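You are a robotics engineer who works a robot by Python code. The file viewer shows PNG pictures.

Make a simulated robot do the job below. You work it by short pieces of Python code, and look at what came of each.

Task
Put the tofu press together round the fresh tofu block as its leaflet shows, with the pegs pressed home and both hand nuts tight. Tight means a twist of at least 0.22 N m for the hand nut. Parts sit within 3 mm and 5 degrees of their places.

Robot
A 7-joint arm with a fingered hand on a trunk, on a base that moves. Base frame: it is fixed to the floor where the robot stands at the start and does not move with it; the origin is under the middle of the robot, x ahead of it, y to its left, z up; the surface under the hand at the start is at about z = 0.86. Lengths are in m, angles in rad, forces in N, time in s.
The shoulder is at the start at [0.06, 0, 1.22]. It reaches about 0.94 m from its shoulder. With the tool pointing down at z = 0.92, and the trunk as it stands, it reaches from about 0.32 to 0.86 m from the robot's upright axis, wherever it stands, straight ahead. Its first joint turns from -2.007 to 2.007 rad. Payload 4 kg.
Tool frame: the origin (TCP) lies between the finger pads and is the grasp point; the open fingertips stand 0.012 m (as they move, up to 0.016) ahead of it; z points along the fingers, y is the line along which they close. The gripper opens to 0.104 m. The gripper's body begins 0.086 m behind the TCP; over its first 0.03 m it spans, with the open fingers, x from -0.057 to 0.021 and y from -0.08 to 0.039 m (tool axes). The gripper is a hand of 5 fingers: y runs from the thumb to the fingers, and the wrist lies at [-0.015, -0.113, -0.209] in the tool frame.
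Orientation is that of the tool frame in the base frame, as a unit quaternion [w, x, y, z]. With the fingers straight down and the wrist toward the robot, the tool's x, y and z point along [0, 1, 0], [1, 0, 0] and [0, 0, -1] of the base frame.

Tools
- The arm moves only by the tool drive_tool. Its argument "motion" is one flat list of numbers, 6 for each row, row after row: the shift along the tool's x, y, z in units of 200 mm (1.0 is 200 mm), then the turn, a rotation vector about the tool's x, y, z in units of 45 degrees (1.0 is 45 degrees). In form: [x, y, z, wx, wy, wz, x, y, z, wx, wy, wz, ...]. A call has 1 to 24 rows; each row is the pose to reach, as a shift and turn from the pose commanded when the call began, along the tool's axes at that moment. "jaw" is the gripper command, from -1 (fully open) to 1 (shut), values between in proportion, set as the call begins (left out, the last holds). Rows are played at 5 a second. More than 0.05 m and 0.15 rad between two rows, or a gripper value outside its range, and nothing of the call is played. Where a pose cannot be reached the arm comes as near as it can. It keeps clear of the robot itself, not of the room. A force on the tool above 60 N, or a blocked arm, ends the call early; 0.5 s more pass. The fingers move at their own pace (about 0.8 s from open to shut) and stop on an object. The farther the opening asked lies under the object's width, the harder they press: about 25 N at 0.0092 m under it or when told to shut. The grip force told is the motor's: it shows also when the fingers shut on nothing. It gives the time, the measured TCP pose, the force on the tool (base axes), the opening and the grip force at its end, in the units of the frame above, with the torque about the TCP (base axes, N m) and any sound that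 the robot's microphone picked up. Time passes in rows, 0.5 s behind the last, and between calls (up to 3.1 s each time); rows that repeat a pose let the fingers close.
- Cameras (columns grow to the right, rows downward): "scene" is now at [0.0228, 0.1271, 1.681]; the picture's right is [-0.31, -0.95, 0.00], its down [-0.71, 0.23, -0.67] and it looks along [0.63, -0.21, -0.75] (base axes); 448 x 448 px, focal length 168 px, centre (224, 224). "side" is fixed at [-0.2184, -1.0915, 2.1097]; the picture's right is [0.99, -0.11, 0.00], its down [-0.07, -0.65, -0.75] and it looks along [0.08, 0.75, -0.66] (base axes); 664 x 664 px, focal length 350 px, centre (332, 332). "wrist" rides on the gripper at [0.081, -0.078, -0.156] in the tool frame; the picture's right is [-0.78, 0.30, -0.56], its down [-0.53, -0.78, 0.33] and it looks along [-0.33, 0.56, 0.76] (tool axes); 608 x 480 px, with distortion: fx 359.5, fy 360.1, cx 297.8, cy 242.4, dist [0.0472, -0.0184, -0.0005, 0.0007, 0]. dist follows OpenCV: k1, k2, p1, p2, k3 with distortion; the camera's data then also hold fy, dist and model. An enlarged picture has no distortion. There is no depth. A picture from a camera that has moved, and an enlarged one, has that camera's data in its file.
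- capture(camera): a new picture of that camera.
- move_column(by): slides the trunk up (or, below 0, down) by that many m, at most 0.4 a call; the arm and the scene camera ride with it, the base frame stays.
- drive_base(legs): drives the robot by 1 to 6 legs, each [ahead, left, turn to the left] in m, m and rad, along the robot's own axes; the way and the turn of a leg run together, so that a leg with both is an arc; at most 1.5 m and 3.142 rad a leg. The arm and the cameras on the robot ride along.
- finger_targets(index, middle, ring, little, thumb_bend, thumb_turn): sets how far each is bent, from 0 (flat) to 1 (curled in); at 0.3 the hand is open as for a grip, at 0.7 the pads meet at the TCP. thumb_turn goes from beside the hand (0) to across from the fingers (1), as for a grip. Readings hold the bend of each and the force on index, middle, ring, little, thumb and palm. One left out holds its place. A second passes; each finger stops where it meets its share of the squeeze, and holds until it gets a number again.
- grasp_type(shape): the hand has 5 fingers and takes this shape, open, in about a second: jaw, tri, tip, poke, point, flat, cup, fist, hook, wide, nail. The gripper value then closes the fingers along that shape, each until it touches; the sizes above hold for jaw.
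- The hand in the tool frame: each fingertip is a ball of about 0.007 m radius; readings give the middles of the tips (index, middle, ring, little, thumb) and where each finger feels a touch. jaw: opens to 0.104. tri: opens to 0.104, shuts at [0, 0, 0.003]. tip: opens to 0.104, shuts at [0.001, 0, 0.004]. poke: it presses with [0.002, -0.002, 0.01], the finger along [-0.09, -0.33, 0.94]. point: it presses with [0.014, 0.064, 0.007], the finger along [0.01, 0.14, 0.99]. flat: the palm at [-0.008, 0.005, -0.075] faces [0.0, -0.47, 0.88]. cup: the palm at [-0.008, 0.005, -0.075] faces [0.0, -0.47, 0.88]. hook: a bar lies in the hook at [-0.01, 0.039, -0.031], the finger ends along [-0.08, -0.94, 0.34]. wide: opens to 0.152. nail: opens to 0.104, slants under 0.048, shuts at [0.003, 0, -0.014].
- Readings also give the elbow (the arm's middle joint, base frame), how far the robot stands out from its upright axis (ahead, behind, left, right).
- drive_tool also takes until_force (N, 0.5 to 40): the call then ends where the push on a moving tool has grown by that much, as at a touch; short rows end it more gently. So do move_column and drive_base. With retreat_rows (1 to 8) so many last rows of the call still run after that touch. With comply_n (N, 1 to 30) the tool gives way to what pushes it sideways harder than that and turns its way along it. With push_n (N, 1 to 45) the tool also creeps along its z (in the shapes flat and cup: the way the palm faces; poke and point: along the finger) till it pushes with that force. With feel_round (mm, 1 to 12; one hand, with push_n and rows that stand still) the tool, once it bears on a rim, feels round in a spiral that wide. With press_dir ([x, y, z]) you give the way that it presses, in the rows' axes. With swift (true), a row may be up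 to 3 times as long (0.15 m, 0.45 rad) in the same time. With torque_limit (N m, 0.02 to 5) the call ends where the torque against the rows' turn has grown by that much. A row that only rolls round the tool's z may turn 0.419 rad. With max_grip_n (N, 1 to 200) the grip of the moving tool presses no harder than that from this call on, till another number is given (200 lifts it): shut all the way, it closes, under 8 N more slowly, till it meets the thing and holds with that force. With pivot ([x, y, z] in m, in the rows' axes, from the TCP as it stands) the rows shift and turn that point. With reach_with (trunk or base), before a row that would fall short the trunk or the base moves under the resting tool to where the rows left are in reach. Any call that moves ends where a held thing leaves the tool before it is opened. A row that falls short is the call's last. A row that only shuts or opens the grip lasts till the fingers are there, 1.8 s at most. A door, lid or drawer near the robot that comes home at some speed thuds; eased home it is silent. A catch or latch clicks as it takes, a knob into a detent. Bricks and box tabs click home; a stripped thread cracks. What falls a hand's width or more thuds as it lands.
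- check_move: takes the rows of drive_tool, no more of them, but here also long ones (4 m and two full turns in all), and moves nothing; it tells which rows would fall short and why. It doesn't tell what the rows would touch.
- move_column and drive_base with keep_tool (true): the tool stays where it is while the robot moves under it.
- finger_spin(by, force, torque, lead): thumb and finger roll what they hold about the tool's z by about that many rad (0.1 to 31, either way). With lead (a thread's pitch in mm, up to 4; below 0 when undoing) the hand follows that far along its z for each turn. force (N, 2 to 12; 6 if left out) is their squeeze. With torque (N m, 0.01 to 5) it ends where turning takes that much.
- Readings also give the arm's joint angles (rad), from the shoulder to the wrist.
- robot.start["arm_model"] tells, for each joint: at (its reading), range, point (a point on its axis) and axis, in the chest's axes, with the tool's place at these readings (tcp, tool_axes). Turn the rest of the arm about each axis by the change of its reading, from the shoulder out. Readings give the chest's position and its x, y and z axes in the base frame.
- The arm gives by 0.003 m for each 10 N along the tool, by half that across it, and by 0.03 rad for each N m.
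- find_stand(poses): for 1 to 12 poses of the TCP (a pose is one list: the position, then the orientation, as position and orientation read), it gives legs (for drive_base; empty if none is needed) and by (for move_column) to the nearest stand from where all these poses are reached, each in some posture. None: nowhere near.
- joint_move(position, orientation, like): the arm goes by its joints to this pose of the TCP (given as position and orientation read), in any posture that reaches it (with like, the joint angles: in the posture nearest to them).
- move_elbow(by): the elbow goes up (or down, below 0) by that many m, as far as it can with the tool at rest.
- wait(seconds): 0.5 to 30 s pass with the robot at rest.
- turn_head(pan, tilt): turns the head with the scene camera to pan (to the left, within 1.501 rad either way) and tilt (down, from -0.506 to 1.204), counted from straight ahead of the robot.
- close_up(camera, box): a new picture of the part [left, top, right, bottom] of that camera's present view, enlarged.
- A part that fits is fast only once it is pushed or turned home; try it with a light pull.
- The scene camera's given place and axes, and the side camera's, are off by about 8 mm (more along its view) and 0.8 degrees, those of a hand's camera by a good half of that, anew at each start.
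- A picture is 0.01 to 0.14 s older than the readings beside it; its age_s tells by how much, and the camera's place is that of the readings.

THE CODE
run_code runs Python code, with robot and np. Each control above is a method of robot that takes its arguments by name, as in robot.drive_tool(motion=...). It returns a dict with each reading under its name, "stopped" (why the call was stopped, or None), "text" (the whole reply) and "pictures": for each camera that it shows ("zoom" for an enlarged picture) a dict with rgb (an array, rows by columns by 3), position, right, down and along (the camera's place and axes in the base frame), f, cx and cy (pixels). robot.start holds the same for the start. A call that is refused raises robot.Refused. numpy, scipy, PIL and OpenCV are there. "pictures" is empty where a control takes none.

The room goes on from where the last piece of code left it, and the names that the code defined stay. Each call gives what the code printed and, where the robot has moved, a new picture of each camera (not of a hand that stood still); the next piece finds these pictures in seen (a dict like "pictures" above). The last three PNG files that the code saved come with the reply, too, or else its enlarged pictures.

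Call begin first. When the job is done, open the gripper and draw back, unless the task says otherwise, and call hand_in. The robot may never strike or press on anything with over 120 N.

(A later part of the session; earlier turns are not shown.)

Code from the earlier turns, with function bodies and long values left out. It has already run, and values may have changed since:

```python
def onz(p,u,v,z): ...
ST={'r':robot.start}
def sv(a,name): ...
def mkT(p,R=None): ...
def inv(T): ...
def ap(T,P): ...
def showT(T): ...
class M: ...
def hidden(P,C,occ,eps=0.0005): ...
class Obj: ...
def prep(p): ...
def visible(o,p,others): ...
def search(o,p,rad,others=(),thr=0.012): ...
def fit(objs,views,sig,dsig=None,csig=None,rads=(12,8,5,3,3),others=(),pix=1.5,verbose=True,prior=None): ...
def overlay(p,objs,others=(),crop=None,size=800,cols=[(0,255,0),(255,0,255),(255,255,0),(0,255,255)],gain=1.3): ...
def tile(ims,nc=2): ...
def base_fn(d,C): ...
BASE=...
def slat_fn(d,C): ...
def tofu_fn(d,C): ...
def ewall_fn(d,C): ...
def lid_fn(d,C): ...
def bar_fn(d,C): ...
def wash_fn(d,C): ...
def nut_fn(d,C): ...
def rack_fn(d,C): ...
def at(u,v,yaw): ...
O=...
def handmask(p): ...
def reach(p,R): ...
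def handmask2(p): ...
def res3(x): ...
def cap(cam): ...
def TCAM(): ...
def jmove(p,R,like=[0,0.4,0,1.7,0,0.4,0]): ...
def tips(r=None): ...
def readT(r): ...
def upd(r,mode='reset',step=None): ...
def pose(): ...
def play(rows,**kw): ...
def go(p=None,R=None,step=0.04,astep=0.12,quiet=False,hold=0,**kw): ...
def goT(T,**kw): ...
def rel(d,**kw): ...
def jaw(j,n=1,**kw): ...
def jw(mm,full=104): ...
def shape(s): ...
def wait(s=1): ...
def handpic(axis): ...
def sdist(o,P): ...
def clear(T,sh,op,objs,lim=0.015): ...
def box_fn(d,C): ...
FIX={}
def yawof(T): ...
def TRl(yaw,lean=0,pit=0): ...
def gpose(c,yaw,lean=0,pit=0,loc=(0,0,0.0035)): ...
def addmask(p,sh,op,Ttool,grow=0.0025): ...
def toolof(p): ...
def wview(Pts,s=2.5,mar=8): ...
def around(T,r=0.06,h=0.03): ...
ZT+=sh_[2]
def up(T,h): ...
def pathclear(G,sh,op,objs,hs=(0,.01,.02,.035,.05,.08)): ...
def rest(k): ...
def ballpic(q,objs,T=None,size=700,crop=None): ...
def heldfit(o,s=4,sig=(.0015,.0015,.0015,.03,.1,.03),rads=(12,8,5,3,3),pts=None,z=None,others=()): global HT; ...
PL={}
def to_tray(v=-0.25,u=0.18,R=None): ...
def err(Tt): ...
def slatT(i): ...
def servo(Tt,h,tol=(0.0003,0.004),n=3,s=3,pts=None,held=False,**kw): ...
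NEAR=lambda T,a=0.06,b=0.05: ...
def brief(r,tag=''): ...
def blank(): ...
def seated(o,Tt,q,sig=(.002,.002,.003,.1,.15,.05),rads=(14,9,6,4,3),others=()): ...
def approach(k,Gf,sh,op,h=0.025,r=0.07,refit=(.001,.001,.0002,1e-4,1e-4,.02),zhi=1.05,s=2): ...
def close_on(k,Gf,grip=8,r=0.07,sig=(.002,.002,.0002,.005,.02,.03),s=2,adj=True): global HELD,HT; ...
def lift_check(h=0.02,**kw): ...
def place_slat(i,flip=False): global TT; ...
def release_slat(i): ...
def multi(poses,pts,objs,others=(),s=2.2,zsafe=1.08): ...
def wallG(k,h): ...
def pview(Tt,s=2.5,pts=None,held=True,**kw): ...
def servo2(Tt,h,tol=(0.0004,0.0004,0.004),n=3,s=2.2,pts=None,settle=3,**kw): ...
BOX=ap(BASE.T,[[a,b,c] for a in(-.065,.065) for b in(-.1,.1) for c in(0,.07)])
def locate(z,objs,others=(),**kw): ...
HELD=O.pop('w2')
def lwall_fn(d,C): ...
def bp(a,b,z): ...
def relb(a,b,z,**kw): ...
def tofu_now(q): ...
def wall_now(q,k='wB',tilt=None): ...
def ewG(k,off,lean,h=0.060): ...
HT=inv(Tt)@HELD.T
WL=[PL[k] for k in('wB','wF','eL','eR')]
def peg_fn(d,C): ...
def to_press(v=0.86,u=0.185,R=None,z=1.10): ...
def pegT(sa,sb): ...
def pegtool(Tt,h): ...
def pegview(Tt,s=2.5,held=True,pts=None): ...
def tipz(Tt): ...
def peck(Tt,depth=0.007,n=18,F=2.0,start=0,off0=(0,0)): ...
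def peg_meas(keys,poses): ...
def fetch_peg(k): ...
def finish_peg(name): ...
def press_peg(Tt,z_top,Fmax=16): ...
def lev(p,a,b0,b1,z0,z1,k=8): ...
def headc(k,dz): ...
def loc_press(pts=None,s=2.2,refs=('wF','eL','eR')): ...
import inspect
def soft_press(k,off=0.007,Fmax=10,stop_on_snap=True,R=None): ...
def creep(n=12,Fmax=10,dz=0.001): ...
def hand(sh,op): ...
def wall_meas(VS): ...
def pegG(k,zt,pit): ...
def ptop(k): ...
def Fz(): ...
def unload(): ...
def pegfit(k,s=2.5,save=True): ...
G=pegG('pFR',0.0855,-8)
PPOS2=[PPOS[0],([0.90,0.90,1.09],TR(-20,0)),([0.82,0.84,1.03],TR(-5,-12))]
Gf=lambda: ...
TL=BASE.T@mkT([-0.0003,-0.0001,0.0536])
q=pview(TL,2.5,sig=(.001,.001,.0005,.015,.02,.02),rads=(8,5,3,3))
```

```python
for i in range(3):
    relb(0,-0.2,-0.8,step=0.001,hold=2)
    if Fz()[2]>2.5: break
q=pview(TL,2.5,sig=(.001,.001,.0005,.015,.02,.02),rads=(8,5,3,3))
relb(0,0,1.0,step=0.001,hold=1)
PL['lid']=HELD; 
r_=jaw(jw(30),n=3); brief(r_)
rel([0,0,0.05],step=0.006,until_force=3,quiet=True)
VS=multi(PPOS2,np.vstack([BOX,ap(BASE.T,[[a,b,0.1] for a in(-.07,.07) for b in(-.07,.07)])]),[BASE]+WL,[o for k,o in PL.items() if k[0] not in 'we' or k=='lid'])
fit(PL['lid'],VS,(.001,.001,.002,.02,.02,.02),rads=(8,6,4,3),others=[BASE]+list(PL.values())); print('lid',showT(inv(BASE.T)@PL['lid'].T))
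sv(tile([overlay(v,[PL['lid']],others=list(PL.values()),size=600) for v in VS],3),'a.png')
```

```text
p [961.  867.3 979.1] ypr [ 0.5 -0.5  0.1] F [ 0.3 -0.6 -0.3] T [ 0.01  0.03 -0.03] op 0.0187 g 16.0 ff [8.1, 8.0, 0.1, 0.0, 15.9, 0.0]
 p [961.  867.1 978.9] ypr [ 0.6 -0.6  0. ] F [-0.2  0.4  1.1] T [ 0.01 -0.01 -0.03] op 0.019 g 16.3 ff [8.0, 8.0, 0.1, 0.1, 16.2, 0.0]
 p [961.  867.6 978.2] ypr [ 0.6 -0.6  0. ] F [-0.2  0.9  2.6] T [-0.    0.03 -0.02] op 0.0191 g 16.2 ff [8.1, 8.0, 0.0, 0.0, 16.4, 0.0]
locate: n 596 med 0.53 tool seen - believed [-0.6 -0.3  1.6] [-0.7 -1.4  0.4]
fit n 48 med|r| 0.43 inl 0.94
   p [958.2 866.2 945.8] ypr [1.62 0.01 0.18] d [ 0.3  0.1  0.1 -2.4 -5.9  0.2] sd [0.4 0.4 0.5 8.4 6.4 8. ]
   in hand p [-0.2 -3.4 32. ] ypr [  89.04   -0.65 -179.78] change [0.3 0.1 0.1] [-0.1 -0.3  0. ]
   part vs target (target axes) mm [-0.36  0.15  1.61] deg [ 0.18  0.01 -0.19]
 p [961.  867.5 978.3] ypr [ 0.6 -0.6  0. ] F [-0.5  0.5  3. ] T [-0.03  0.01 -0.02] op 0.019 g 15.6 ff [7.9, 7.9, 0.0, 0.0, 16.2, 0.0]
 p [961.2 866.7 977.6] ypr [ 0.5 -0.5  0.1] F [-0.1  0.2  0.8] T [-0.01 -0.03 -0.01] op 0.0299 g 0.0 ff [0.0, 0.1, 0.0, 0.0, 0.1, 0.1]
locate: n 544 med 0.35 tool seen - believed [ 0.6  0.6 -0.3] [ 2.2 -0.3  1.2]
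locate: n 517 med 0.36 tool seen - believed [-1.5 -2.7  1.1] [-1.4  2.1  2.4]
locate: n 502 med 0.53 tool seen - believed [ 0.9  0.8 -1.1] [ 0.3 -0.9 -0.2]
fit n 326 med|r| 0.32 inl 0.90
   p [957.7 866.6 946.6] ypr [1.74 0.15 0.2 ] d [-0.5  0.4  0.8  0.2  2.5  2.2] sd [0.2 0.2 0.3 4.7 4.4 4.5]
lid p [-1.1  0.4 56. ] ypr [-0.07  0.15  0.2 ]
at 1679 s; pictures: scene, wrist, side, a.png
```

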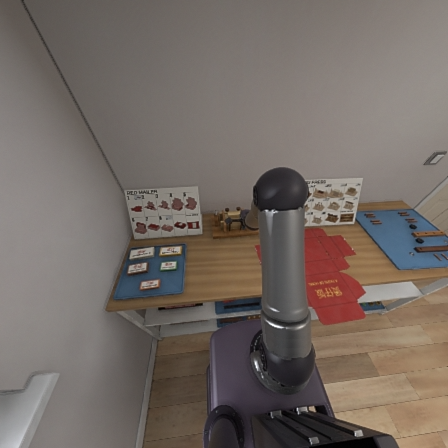

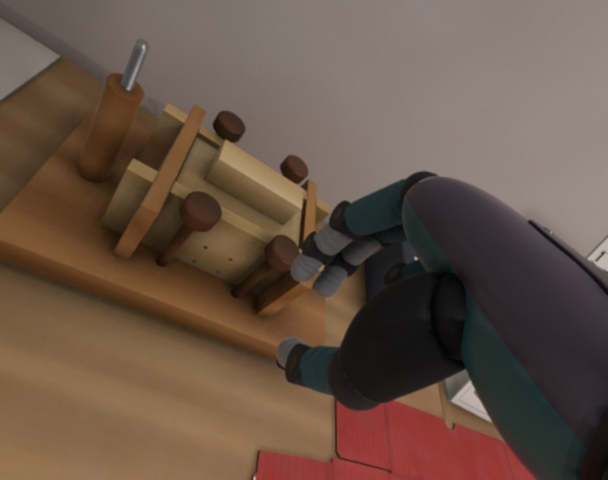

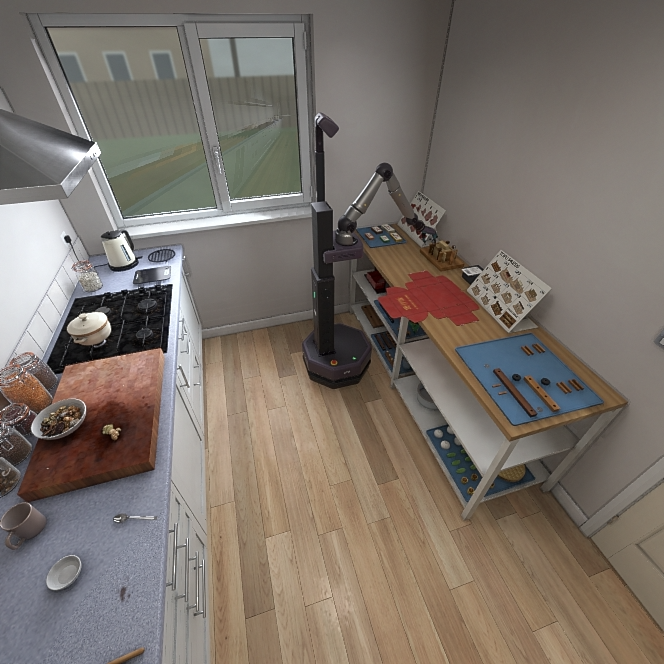

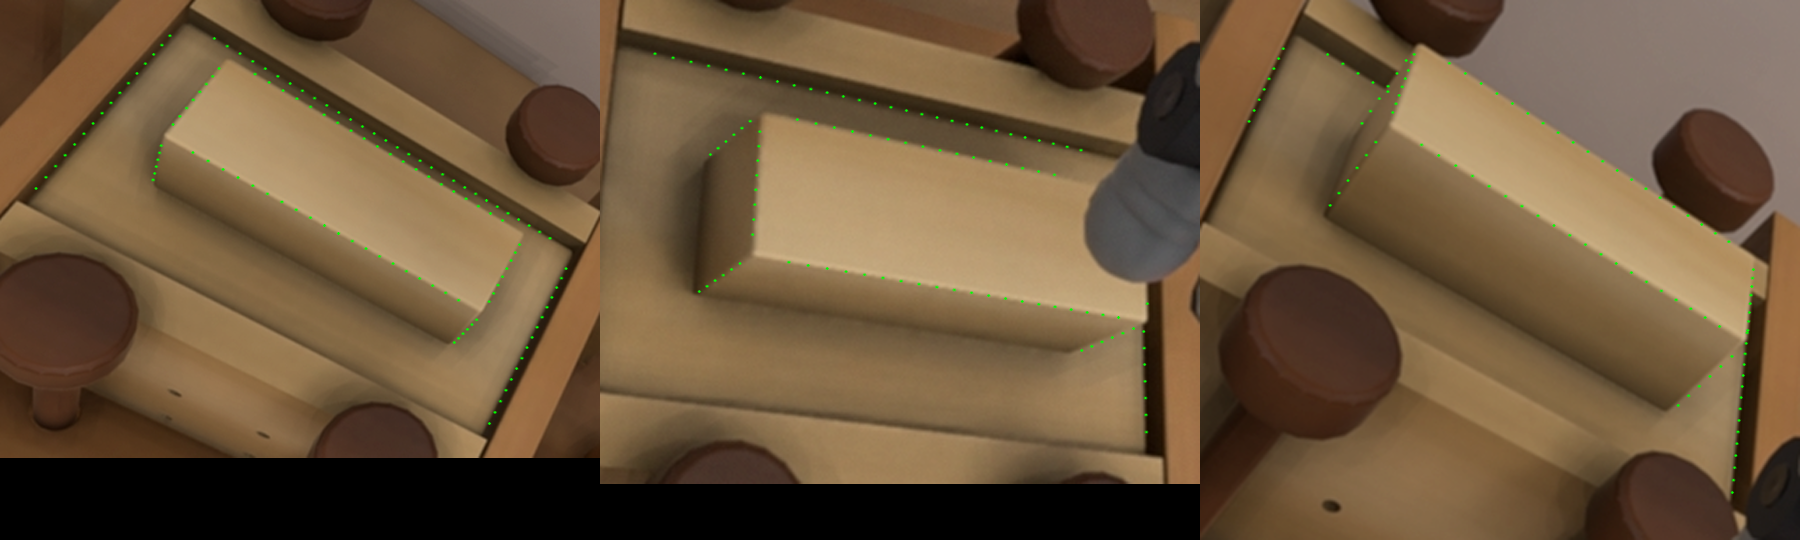

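```python
to_tray(-0.28,0.12)
Gf=lambda: gpose(ap(O['bar'].T,[0,0,0.0108]),yawof(O['bar'].T),0,0,loc=(0,-0.001,0.0035))
q=approach('bar',Gf,'tri',42,h=0.03,r=0.14,s=1.6)
sv(overlay(q,list(O.values()),size=1000),'a.png')
```

```text
robot (array([ 0.1253, -0.2648,  1.2186]), np.float64(0.5334195261801824))
robot (array([ 0.1213, -0.2788,  1.2193]), np.float64(0.04913435638291297))
clear {}
 p [ 655.7 -300.9  911. ] ypr [-1.9  0.2  0.3] F [-0.  -0.6  0.6] T [ 0.02  0.02 -0.03] op 0.0402 g 0.0 ff [0.0, 0.1, 0.0, 0.0, 0.0, 0.0]
locate: n 447 med 0.49 tool seen - believed [-0.1 -0.3 -0.4] [-0.  -1.8  3.1]
fit n 179 med|r| 0.24 inl 0.93
   p [ 656.2 -300.6  865.8] ypr [-2.11 -0.    0.  ] d [-0.1 -0.   0.  -0.   0.  -1.6] sd [0.1 0.2 0.2 0.1 0.1 1.4]
J [0.103, 0.833, 0.01, 2.005, -0.106, -0.342, 0.049] elbow [0.4819, -0.2233, 1.4567]
at 1695 s; pictures: scene, wrist, side, a.png
```

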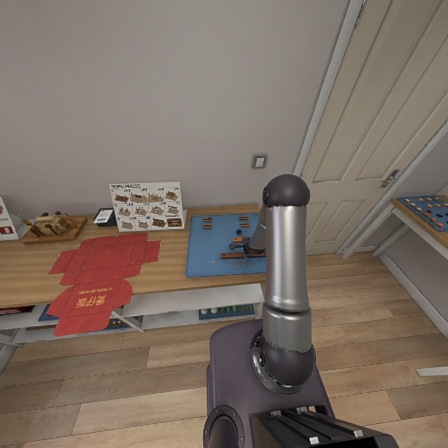

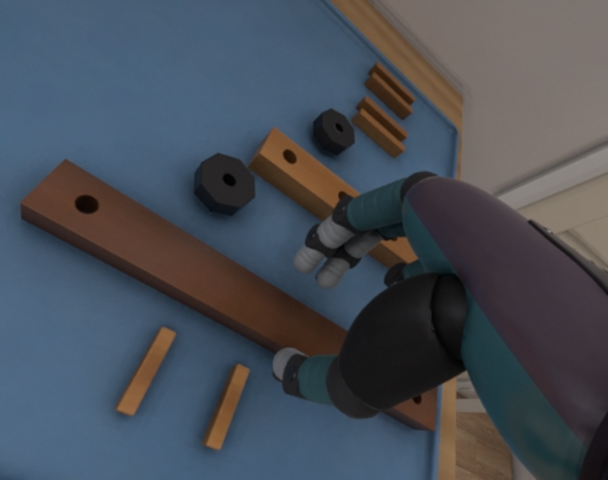

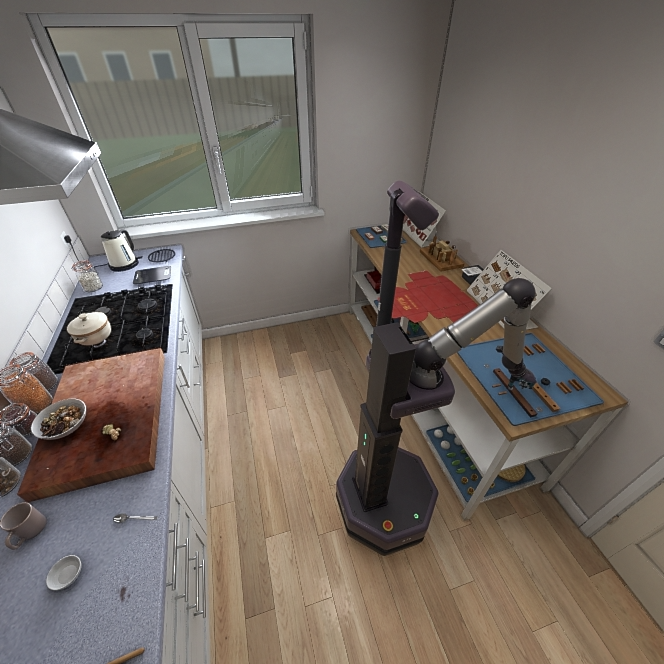

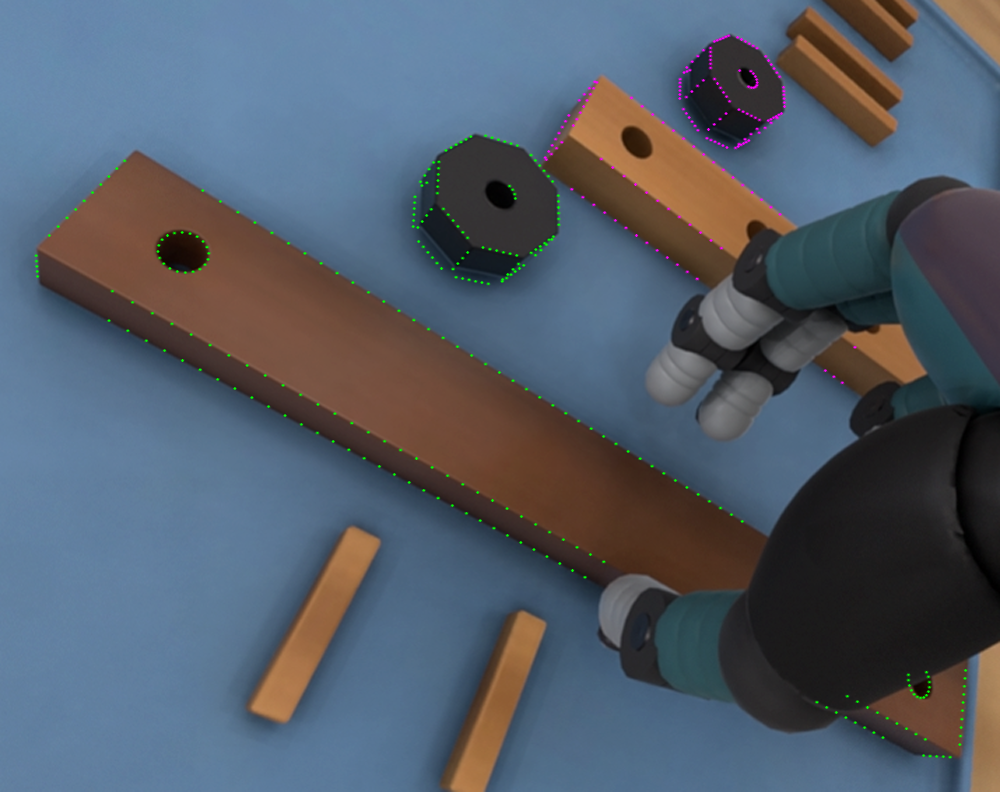

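```python
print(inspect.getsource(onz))
for px in [(545,620),(520,612),(378,540),(352,528)]:
    pass
w=cap('wrist')
for px in [(243,366),(168,329),(214,447)]:
    print(px,(onz(w,px,ZT+0.008)*1000).round(1))
G=Gf(); print('thumb tip at',(ap(G,[0,-0.028,0.003])*1000).round(1),'IP',(ap(G,[0,-0.036,-0.016])*1000).round(1))
```

```text
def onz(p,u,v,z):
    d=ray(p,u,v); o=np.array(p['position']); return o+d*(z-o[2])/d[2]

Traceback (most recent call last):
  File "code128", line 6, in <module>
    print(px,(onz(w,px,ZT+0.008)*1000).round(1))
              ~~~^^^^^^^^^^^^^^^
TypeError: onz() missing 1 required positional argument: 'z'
at 1695 s; pictures: none, as the robot has not moved
```

```python
for px in [(243,366),(168,329),(214,447)]:
    print(px,(onz(w,*px,ZT+0.008)*1000).round(1))
G=Gf(); print('thumb tip at',(ap(G,[0,-0.028,0.003])*1000).round(1),'IP',(ap(G,[0,-0.036,-0.016])*1000).round(1))
```

```text
(243, 366) [ 624.  -292.5  873.7]
(168, 329) [ 625.4 -247.6  873.7]
(214, 447) [ 585.  -292.4  873.7]
thumb tip at [ 629.2 -299.6  877.1] IP [ 621.2 -299.3  896.1]
at 1695 s; pictures: none, as the robot has not moved
```

```python
Gf=lambda: gpose(ap(O['bar'].T,[0,-0.009,0.0108]),yawof(O['bar'].T),0,0,loc=(0,-0.001,0.0035))
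goT(up(Gf(),0.03),quiet=True,jaw=jw(38),hold=1)
r_=goT(up(Gf(),0.010),step=0.004,until_force=2.5,hold=1)
z=wview(around(O['bar'].T,0.14),1.8); q,dd=locate(z,list(O.values()),others=FIX.values()); sv(q['rgb'],'a.png')
q=close_on('bar',Gf,grip=20,r=0.14,s=1.8,sig=(.002,.002,.0002,.003,.02,.03))
sv(overlay(q,[HELD],size=1000),'b.png')
```

```text
p [ 658.9 -309.6  891.4] ypr [-2.5  0.2 -0.3] F [-0.4  0.2 -1.1] T [-0.01  0.01 -0.02] op 0.0376 g 0.1 ff [0.0, 0.0, 0.0, 0.0, 0.0, 0.1]
locate: n 440 med 0.46 tool seen - believed [ 1.2 -0.6  0.2] [-0.4 -1.3  0.1]
 p [ 654.8 -309.5  881.4] ypr [-2.5  0.2 -0.3] F [0.5 0.5 0.5] T [-0.01  0.    0.03] op 0.0376 g 0.0 ff [0.1, 0.0, 0.0, 0.0, 0.0, 0.0]
locate: n 440 med 0.51 tool seen - believed [-0.9  0.1 -0.2] [-0.6 -0.4  0.2]
 p [ 655.7 -310.1  880.5] ypr [-2.5  0.2 -0.3] F [ 0.1 -0.  -0. ] T [-0.02 -0.03  0.02] op 0.0248 g 20.2 ff [9.4, 8.1, 0.0, 0.1, 17.6, 0.0]
   touch [[0.0087, 0.0136, 0.0039], [-0.0094, 0.0138, 0.0039], None, None, [0.0005, -0.0153, 0.0036]]
locate: n 266 med 0.56 tool seen - believed [-0.3  0.  -0.9] [ 0.9  0.6 -1.1]
fit n 174 med|r| 0.41 inl 0.95
   p [ 654.8 -300.6  865.8] ypr [-2.74  0.64  0.03] d [ -1.4   0.    0.    0.5  11.1 -10.9] sd [0.2 0.2 0.2 2.3 9.4 1.6]
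in hand p [ 9.  -2.1 13.3] ypr [  90.53   -0.58 -179.99]
at 1701 s; pictures: scene, wrist, side, a.png, b.png
```

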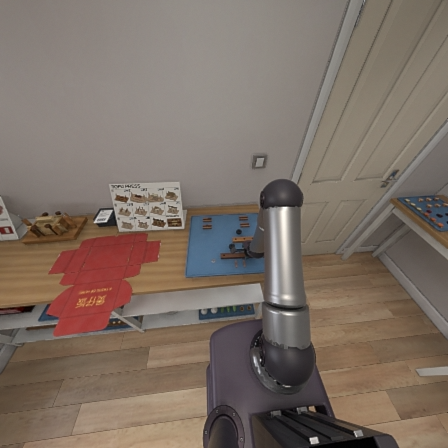

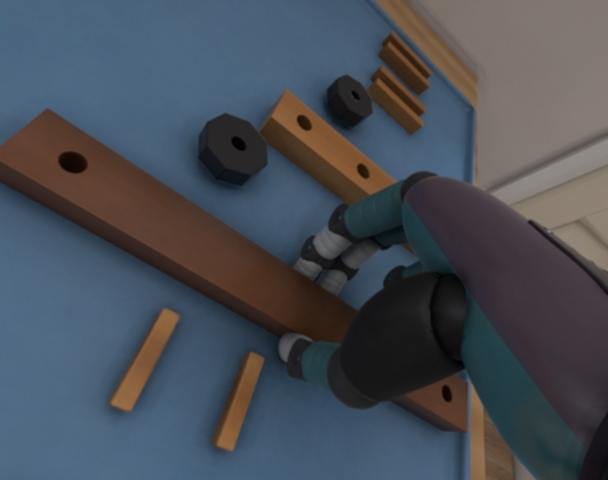

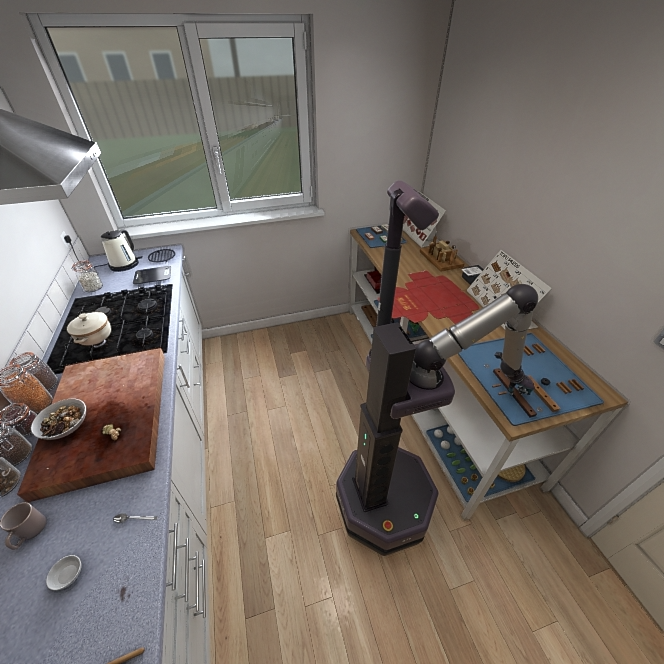

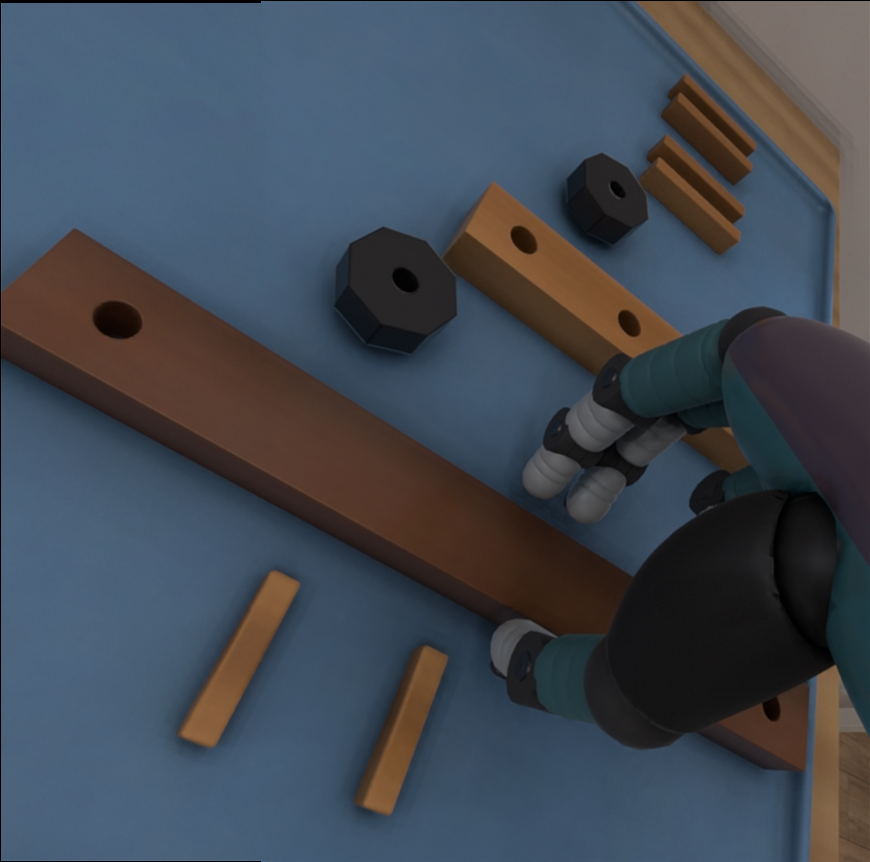

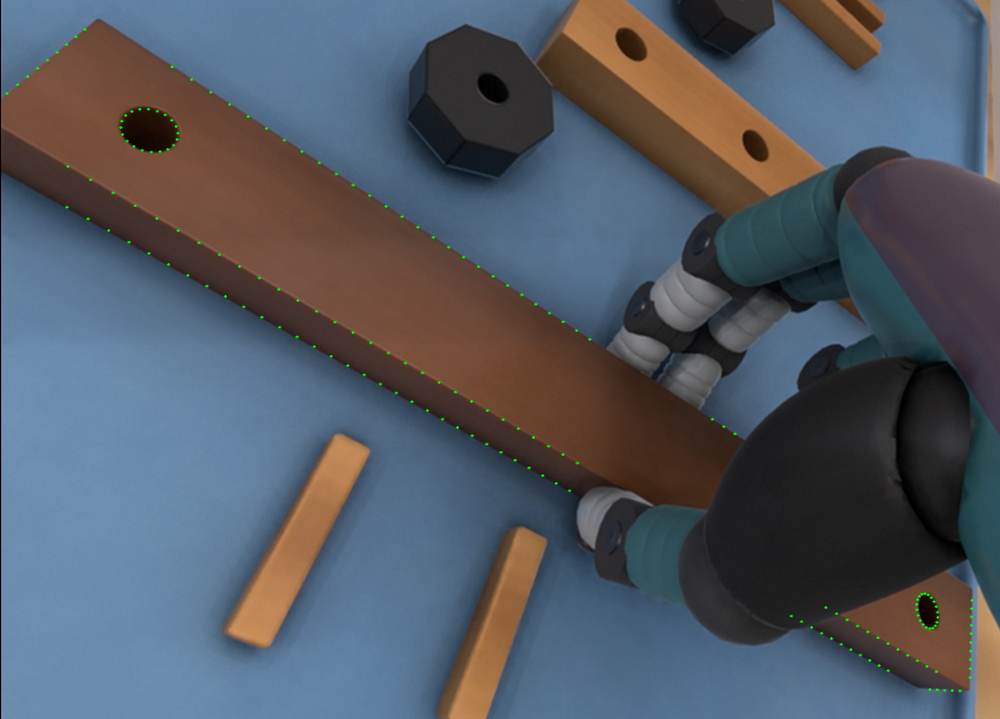

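```python
rel([0,0,0.02],step=0.003,hold=2); wait(1)
BSIG=(.0015,.0015,.0015,.03,.05,.03)
z=heldfit(HELD,s=1.8,sig=BSIG)
rel([0,0,0.19],step=0.025,quiet=True); wait(1)
z=heldfit(HELD,s=1.8,sig=BSIG)
to_press(0.86,0.188)
wait(1); z=heldfit(HELD,s=1.8,sig=BSIG)
sv(overlay(z,[HELD],size=1000),'b.png')
```

```text
p [ 656.7 -310.5  900.8] ypr [-2.5  0.1 -0.2] F [-0.3  0.5 -1. ] T [-0.02  0.01  0.02] op 0.0224 g 19.7 ff [9.7, 8.7, 0.0, 0.0, 18.2, 0.0]
fit n 163 med|r| 0.16 inl 0.94
   p [ 653.8 -301.6  886.1] ypr [-1.78  1.37 -1.46] d [ -1.   -1.    0.2 -25.5  12.4  17.5] sd [0.3 0.3 0.4 5.6 9.9 2.8]
   in hand p [ 8.1 -3.1 13.1] ypr [ 89.54  -1.3  178.56] change [-1.  -1.   0.2] [-1.5  0.7  1. ]
fit n 168 med|r| 0.15 inl 0.99
   p [ 653.8 -301.4 1075.8] ypr [-1.71  1.16 -1.66] d [ 0.2 -0.  -0.2 -4.5 -4.1  1.8] sd [0.3 0.3 0.4 5.  9.8 2.7]
   in hand p [ 8.  -2.9 13.4] ypr [ 89.42  -1.07 178.31] change [ 0.2 -0.  -0.2] [-0.3 -0.2  0.1]
robot (array([0.1556, 0.8605, 1.2191]), np.float64(-0.026206022432665677))
robot (array([0.1879, 0.8616, 1.2179]), np.float64(-0.026206022432665677))
fit n 171 med|r| 0.19 inl 0.94
   p [ 706.   871.2 1087.1] ypr [-2.58  1.39 -1.03] d [  0.3   0.3   0.6  10.    2.3 -12.6] sd [ 0.3  0.3  0.4  5.1 10.2  2.7]
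   in hand p [ 8.4 -2.6 12.8] ypr [ 90.15  -1.19 178.87] change [0.3 0.3 0.6] [ 0.6  0.1 -0.7]
at 1718 s; pictures: scene, wrist, side, b.png
```

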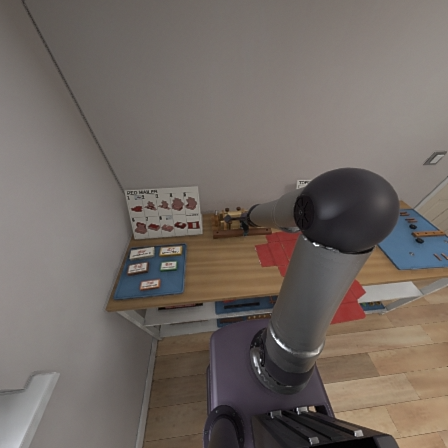

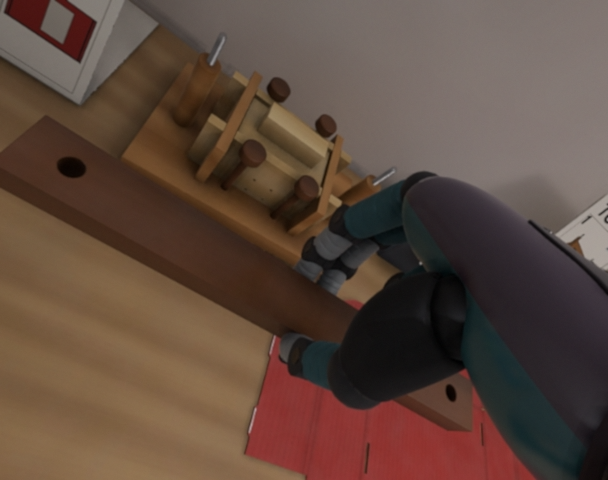

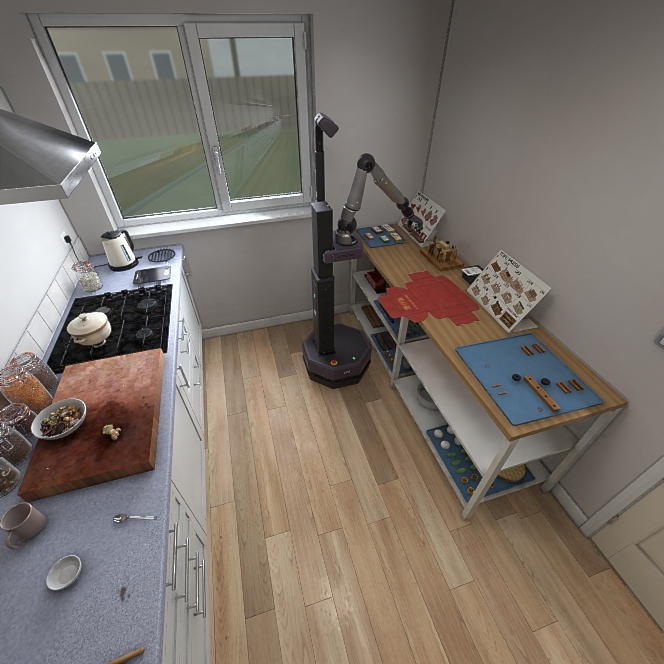

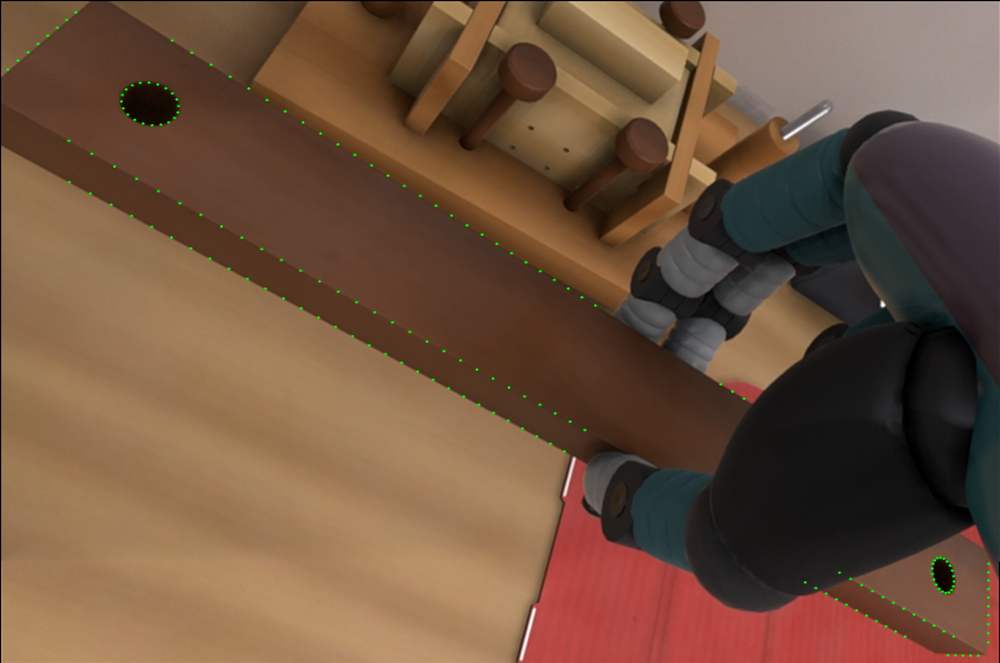

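```python
TB=BASE.T@mkT([0,0,0.0943])
def holes():
    T=inv(BASE.T)@ST['E']@HT; out=[]
    for sb in(1,-1):
        e=(ap(T,[0,sb*HELD.dims['by'],0])-[0,sb*BASE.dims['pb'],BASE.dims['sh']])*1000; out.append(e)
    print('   holes vs stud tops: L',out[0].round(2),'R',out[1].round(2)); return out
BP=ap(BASE.T,[[a,b,zz] for a in(-.06,.05) for b in(-.13,.13) for zz in(0.0,0.13)])
def bview(s=1.8):
    HELD.T=ST['E']@HT
    z=wview(np.vstack([BP,HELD.geo(ST['E'][:3,3])[0]]),s,3)
    q,dd=locate(z,[BASE]+list(PL.values()),others=[HELD])
    heldfit(HELD,z=q,others=[BASE]+list(PL.values()),sig=BSIG,rads=(10,6,4,3,3)); HELD.T=ST['E']@HT; err(TB); holes(); return q
goT(up(TB,0.10)@inv(HT),step=0.025,quiet=True,until_force=3)
goT(up(TB,0.06)@inv(HT),step=0.01,quiet=True,until_force=3); wait(2)
q=bview()
sv(overlay(q,[HELD,BASE],others=list(PL.values()),size=1200),'a.png'); print(ST['r']['joint angles'])
```

```text
locate: n 700 med 0.52 tool seen - believed [-0.1 -0.4 -0. ] [-0.1 -0.8  2.5]
fit n 161 med|r| 0.20 inl 0.91
   p [ 958.7  865.2 1045.1] ypr [ 1.57 -0.16 -0.55] d [ -0.2   0.5  -0.3 -11.3  -1.2  -7.4] sd [ 0.3  0.3  0.4  5.9 10.8  3.1]
   in hand p [ 8.8 -2.8 13.1] ypr [ 90.57  -1.11 178.21] change [-0.2  0.5 -0.3] [-0.6 -0.1 -0.4]
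   part vs target (target axes) mm [-0.17 -1.01 60.22] deg [-0.55 -0.15 -0.24]
   holes vs stud tops: L [ 0.32 -1.11 24.38] R [-0.66 -0.91 26.59]
[0.154, 0.949, 0.204, 1.098, -0.157, 0.44, -0.002]
at 1733 s; pictures: scene, wrist, side, a.png
```

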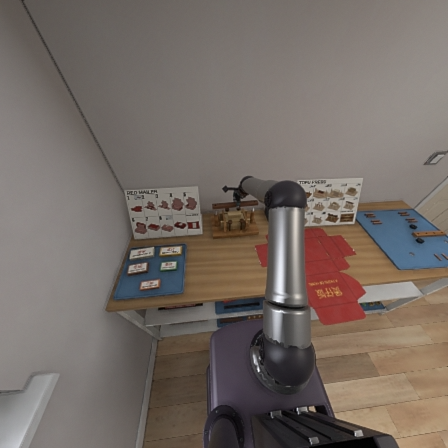

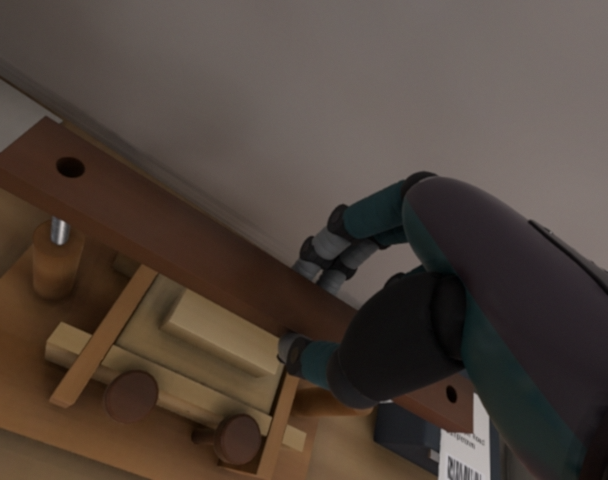

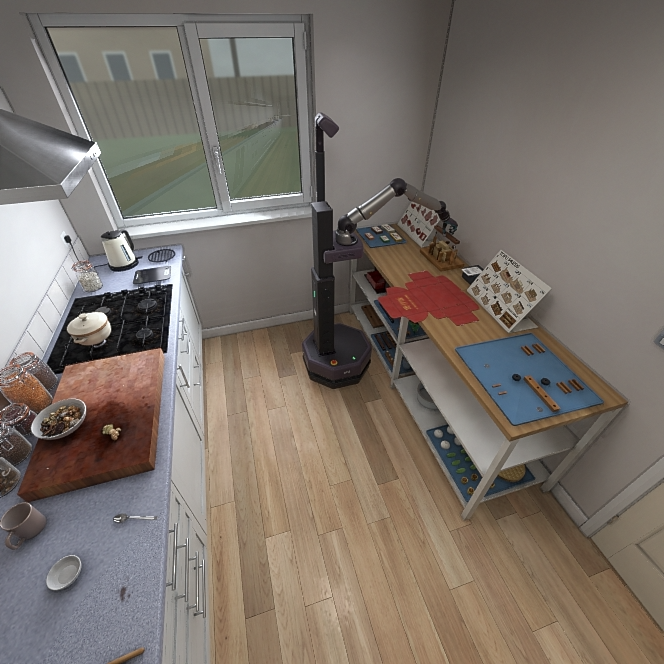

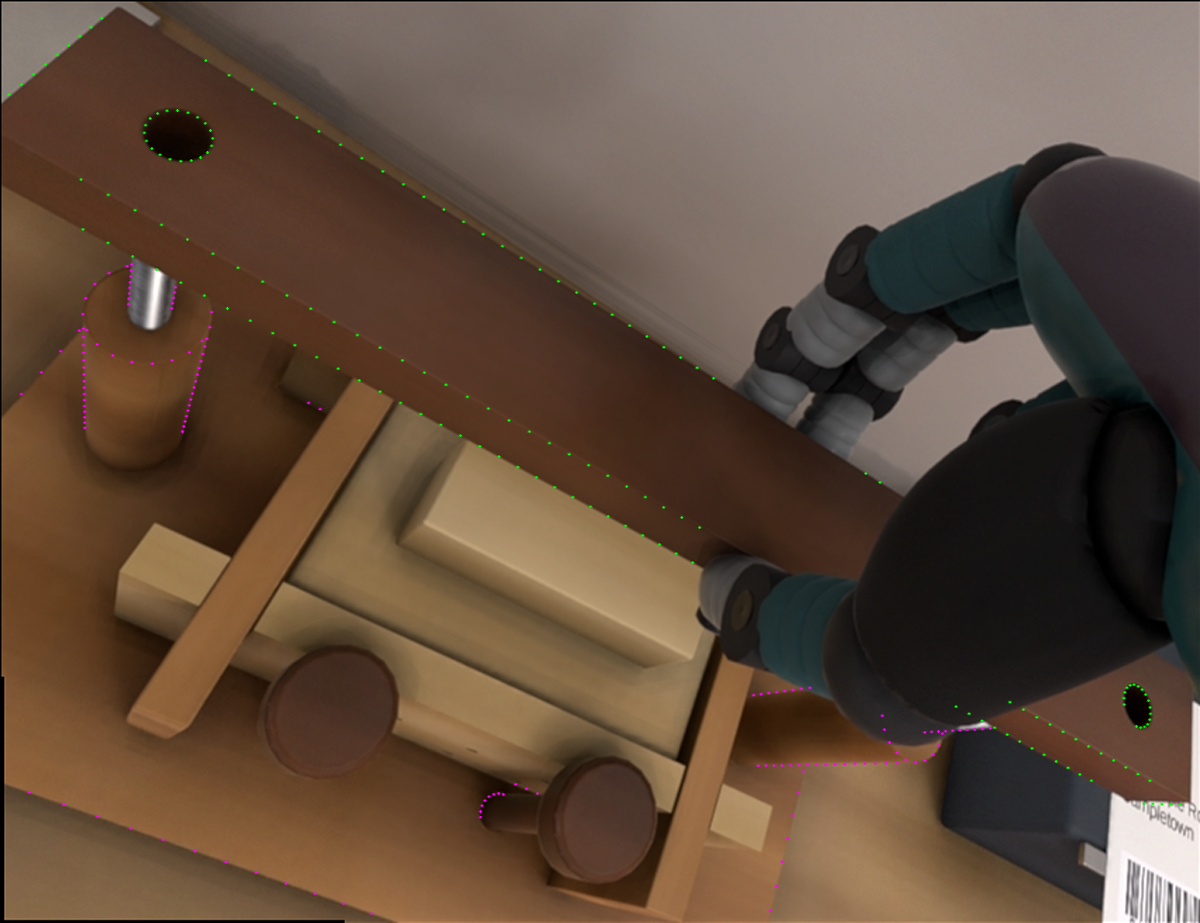

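```python
def barT(zL,zR,dL=(0,0),dR=(0,0)):
    """bar pose with hole bottoms zL,zR (mm) over the stud tops"""
    L=np.array([dL[0],115+dL[1],129+zL])/1000; Rr=np.array([dR[0],-115+dR[1],129+zR])/1000
    y=(L-Rr); y/=np.linalg.norm(y); x=np.cross(y,[0,0,1]); x/=np.linalg.norm(x); zz=np.cross(x,y)
    return BASE.T@mkT((L+Rr)/2,np.c_[x,y,zz])
for it in range(4):
    r_=goT(barT(3,9)@inv(HT),step=0.004,astep=0.01,quiet=True,until_force=2.5); wait(2); q=bview(); h=holes()
    if np.hypot(*h[0][:2])<0.4 and abs(h[1][0])<0.7: break
sv(overlay(q,[HELD,BASE],others=list(PL.values()),size=1200),'a.png')
```

```text
locate: n 626 med 0.45 tool seen - believed [ 0.3  0.4 -0.1] [ 0.2 -1.1 -2.8]
fit n 169 med|r| 0.25 inl 0.89
   p [ 959.   866.3 1025.6] ypr [ 3.17  0.34 -1.23] d [-0.2 -0.5  0.2  4.2  6.2 27.4] sd [ 0.3  0.3  0.4  5.1 10.8  2.8]
   in hand p [ 8.3 -3.  12.9] ypr [ 89.02  -1.51 178.49] change [-0.2 -0.5  0.2] [0.2 0.4 1.6]
   part vs target (target axes) mm [ 0.22  0.06 40.72] deg [-1.24  0.33  1.36]
   holes vs stud tops: L [-2.51 -0.09  3.51] R [2.96 0.22 8.45]
   holes vs stud tops: L [-2.51 -0.09  3.51] R [2.96 0.22 8.45]
locate: n 615 med 0.48 tool seen - believed [-0.2 -0.4 -0.4] [-1.9 -0.3 -1.3]
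fit n 170 med|r| 0.34 inl 0.92
   p [ 958.5  865.6 1025. ] ypr [ 1.77 -0.24 -1.27] d [ 0.1 -0.1 -0.1  6.4 -4.1  0.8] sd [ 0.3  0.3  0.4  5.2 10.8  2.9]
   in hand p [ 8.2 -3.  13. ] ypr [ 88.97  -1.27 178.86] change [ 0.1 -0.1 -0.1] [ 0.4 -0.2  0. ]
   part vs target (target axes) mm [-0.29 -0.55 40.12] deg [-1.27 -0.24 -0.05]
   holes vs stud tops: L [-0.19 -0.67  2.84] R [-0.39 -0.43  7.92]
   holes vs stud tops: L [-0.19 -0.67  2.84] R [-0.39 -0.43  7.92]
locate: n 615 med 0.47 tool seen - believed [ 0.1  0.2 -0.1] [ 0.8 -1.6 -0.4]
fit n 166 med|r| 0.22 inl 0.89
   p [ 958.8  866.7 1025.7] ypr [ 1.67 -0.05 -1.66] d [-0.1  0.3  0.1 -3.9  0.9 -1.9] sd [ 0.3  0.3  0.5  5.3 10.8  2.9]
   in hand p [ 8.5 -3.1 12.8] ypr [ 89.08  -1.32 178.63] change [-0.1  0.3  0.1] [-0.2  0.1 -0.1]
   part vs target (target axes) mm [-0.03  0.52 40.78] deg [-1.66 -0.05 -0.14]
   holes vs stud tops: L [0.25 0.38 2.71] R [-0.32  0.67  9.38]
   holes vs stud tops: L [0.25 0.38 2.71] R [-0.32  0.67  9.38]
locate: n 618 med 0.48 tool seen - believed [ 0.1 -0.3  0.5] [-1.1 -1.4 -2.2]
fit n 166 med|r| 0.31 inl 0.93
   p [ 959.1  866.2 1026.5] ypr [ 0.83  0.01 -1.14] d [  0.    0.2   0.3   7.5   2.  -14.4] sd [ 0.3  0.3  0.4  5.  10.7  2.8]
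   in hand p [ 8.7 -3.  12.5] ypr [ 89.91  -1.42 179.04] change [0.  0.2 0.3] [ 0.4  0.1 -0.8]
   part vs target (target axes) mm [ 0.23 -0.03 41.6 ] deg [-1.14  0.02 -0.98]
   holes vs stud tops: L [ 2.2  -0.17  4.57] R [-1.74  0.1   9.15]
   holes vs stud tops: L [ 2.2  -0.17  4.57] R [-1.74  0.1   9.15]
at 1745 s; pictures: scene, wrist, side, a.png
```

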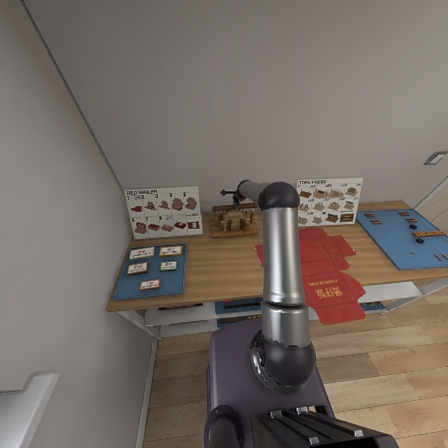

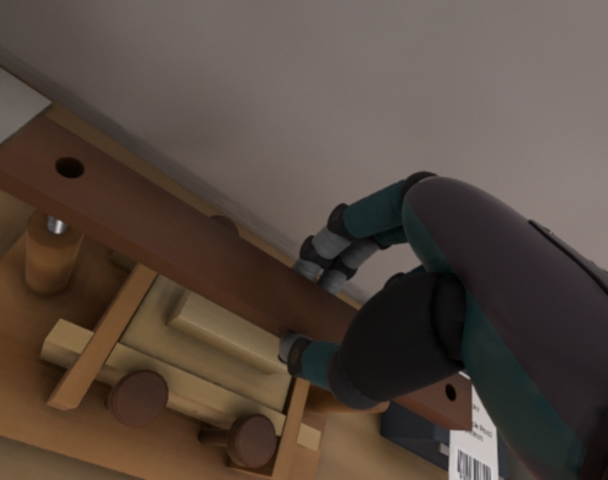

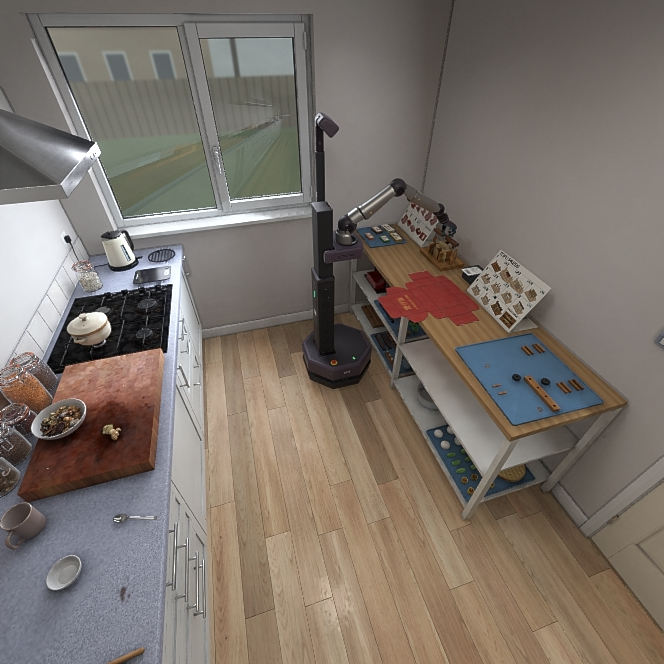

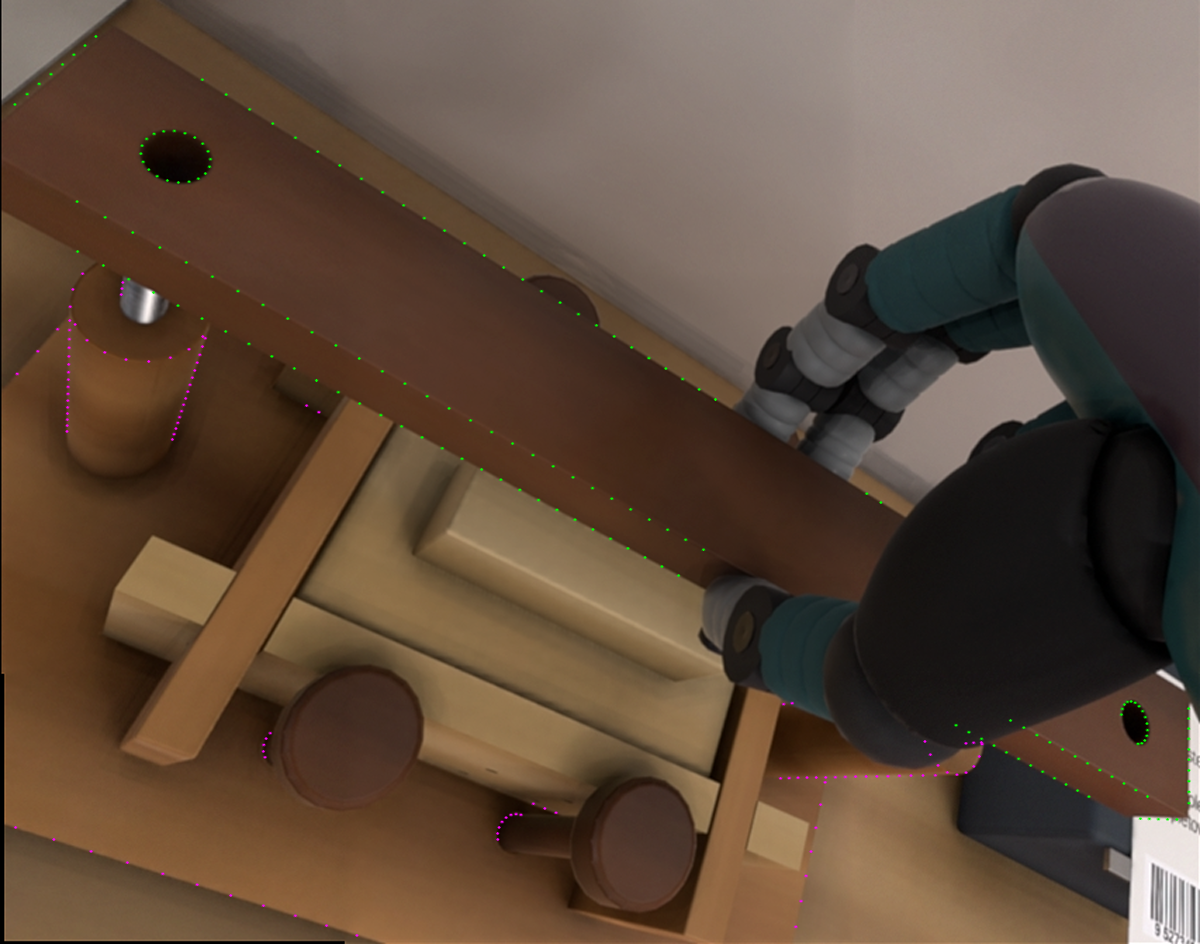

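```python
q=bview()
r_=goT(barT(1.5,8)@inv(HT),step=0.004,astep=0.02,quiet=True,until_force=2.5)
r_=goT(barT(-3.5,4)@inv(HT),step=0.0015,astep=0.01,hold=2,until_force=2.5)
q=bview()
sv(overlay(q,[HELD,BASE],others=list(PL.values()),size=1200),'a.png')
```

```text
locate: n 626 med 0.48 tool seen - believed [-0.1  0.   0.1] [-0.4 -0.6 -0.4]
fit n 169 med|r| 0.31 inl 0.93
   p [ 959.   866.2 1026.6] ypr [ 0.8  -0.   -1.16] d [-0.   0.   0.   0.2  0.2  0.1] sd [ 0.3  0.3  0.4  4.9 10.7  2.8]
   in hand p [ 8.7 -3.  12.5] ypr [ 89.9   -1.43 179.05] change [-0.  0.  0.] [0. 0. 0.]
   part vs target (target axes) mm [ 0.16  0.01 41.68] deg [-1.16  0.01 -1.01]
   holes vs stud tops: L [ 2.18 -0.13  4.63] R [-1.85  0.14  9.27]
 p [ 962.3  858.5 1033.4] ypr [ 1.9 -1.3 -0.7] F [ 0.  -0.1 -1. ] T [-0.03  0.02 -0.04] op 0.0229 g 20.6 ff [9.4, 8.5, 0.0, 0.0, 18.0, 0.0]
locate: n 604 med 0.49 tool seen - believed [ 0.3  0.6 -0.1] [0.7 0.1 0.9]
fit n 174 med|r| 0.30 inl 0.89
   p [ 959.2  866.6 1019.4] ypr [ 2.28 -0.41 -1.86] d [-0.  -0.3 -0.4 -1.  -7.6  6.7] sd [ 0.3  0.3  0.4  5.2 10.6  2.9]
   in hand p [ 8.4 -3.1 12.9] ypr [ 89.51  -1.   179.  ] change [-0.  -0.3 -0.4] [-0.1 -0.4  0.4]
   part vs target (target axes) mm [ 0.39  0.38 34.51] deg [-1.86 -0.41  0.46]
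   holes vs stud tops: L [-0.52  0.22 -3.96] R [1.29 0.54 3.51]
at 1746 s; pictures: scene, wrist, side, a.png
```

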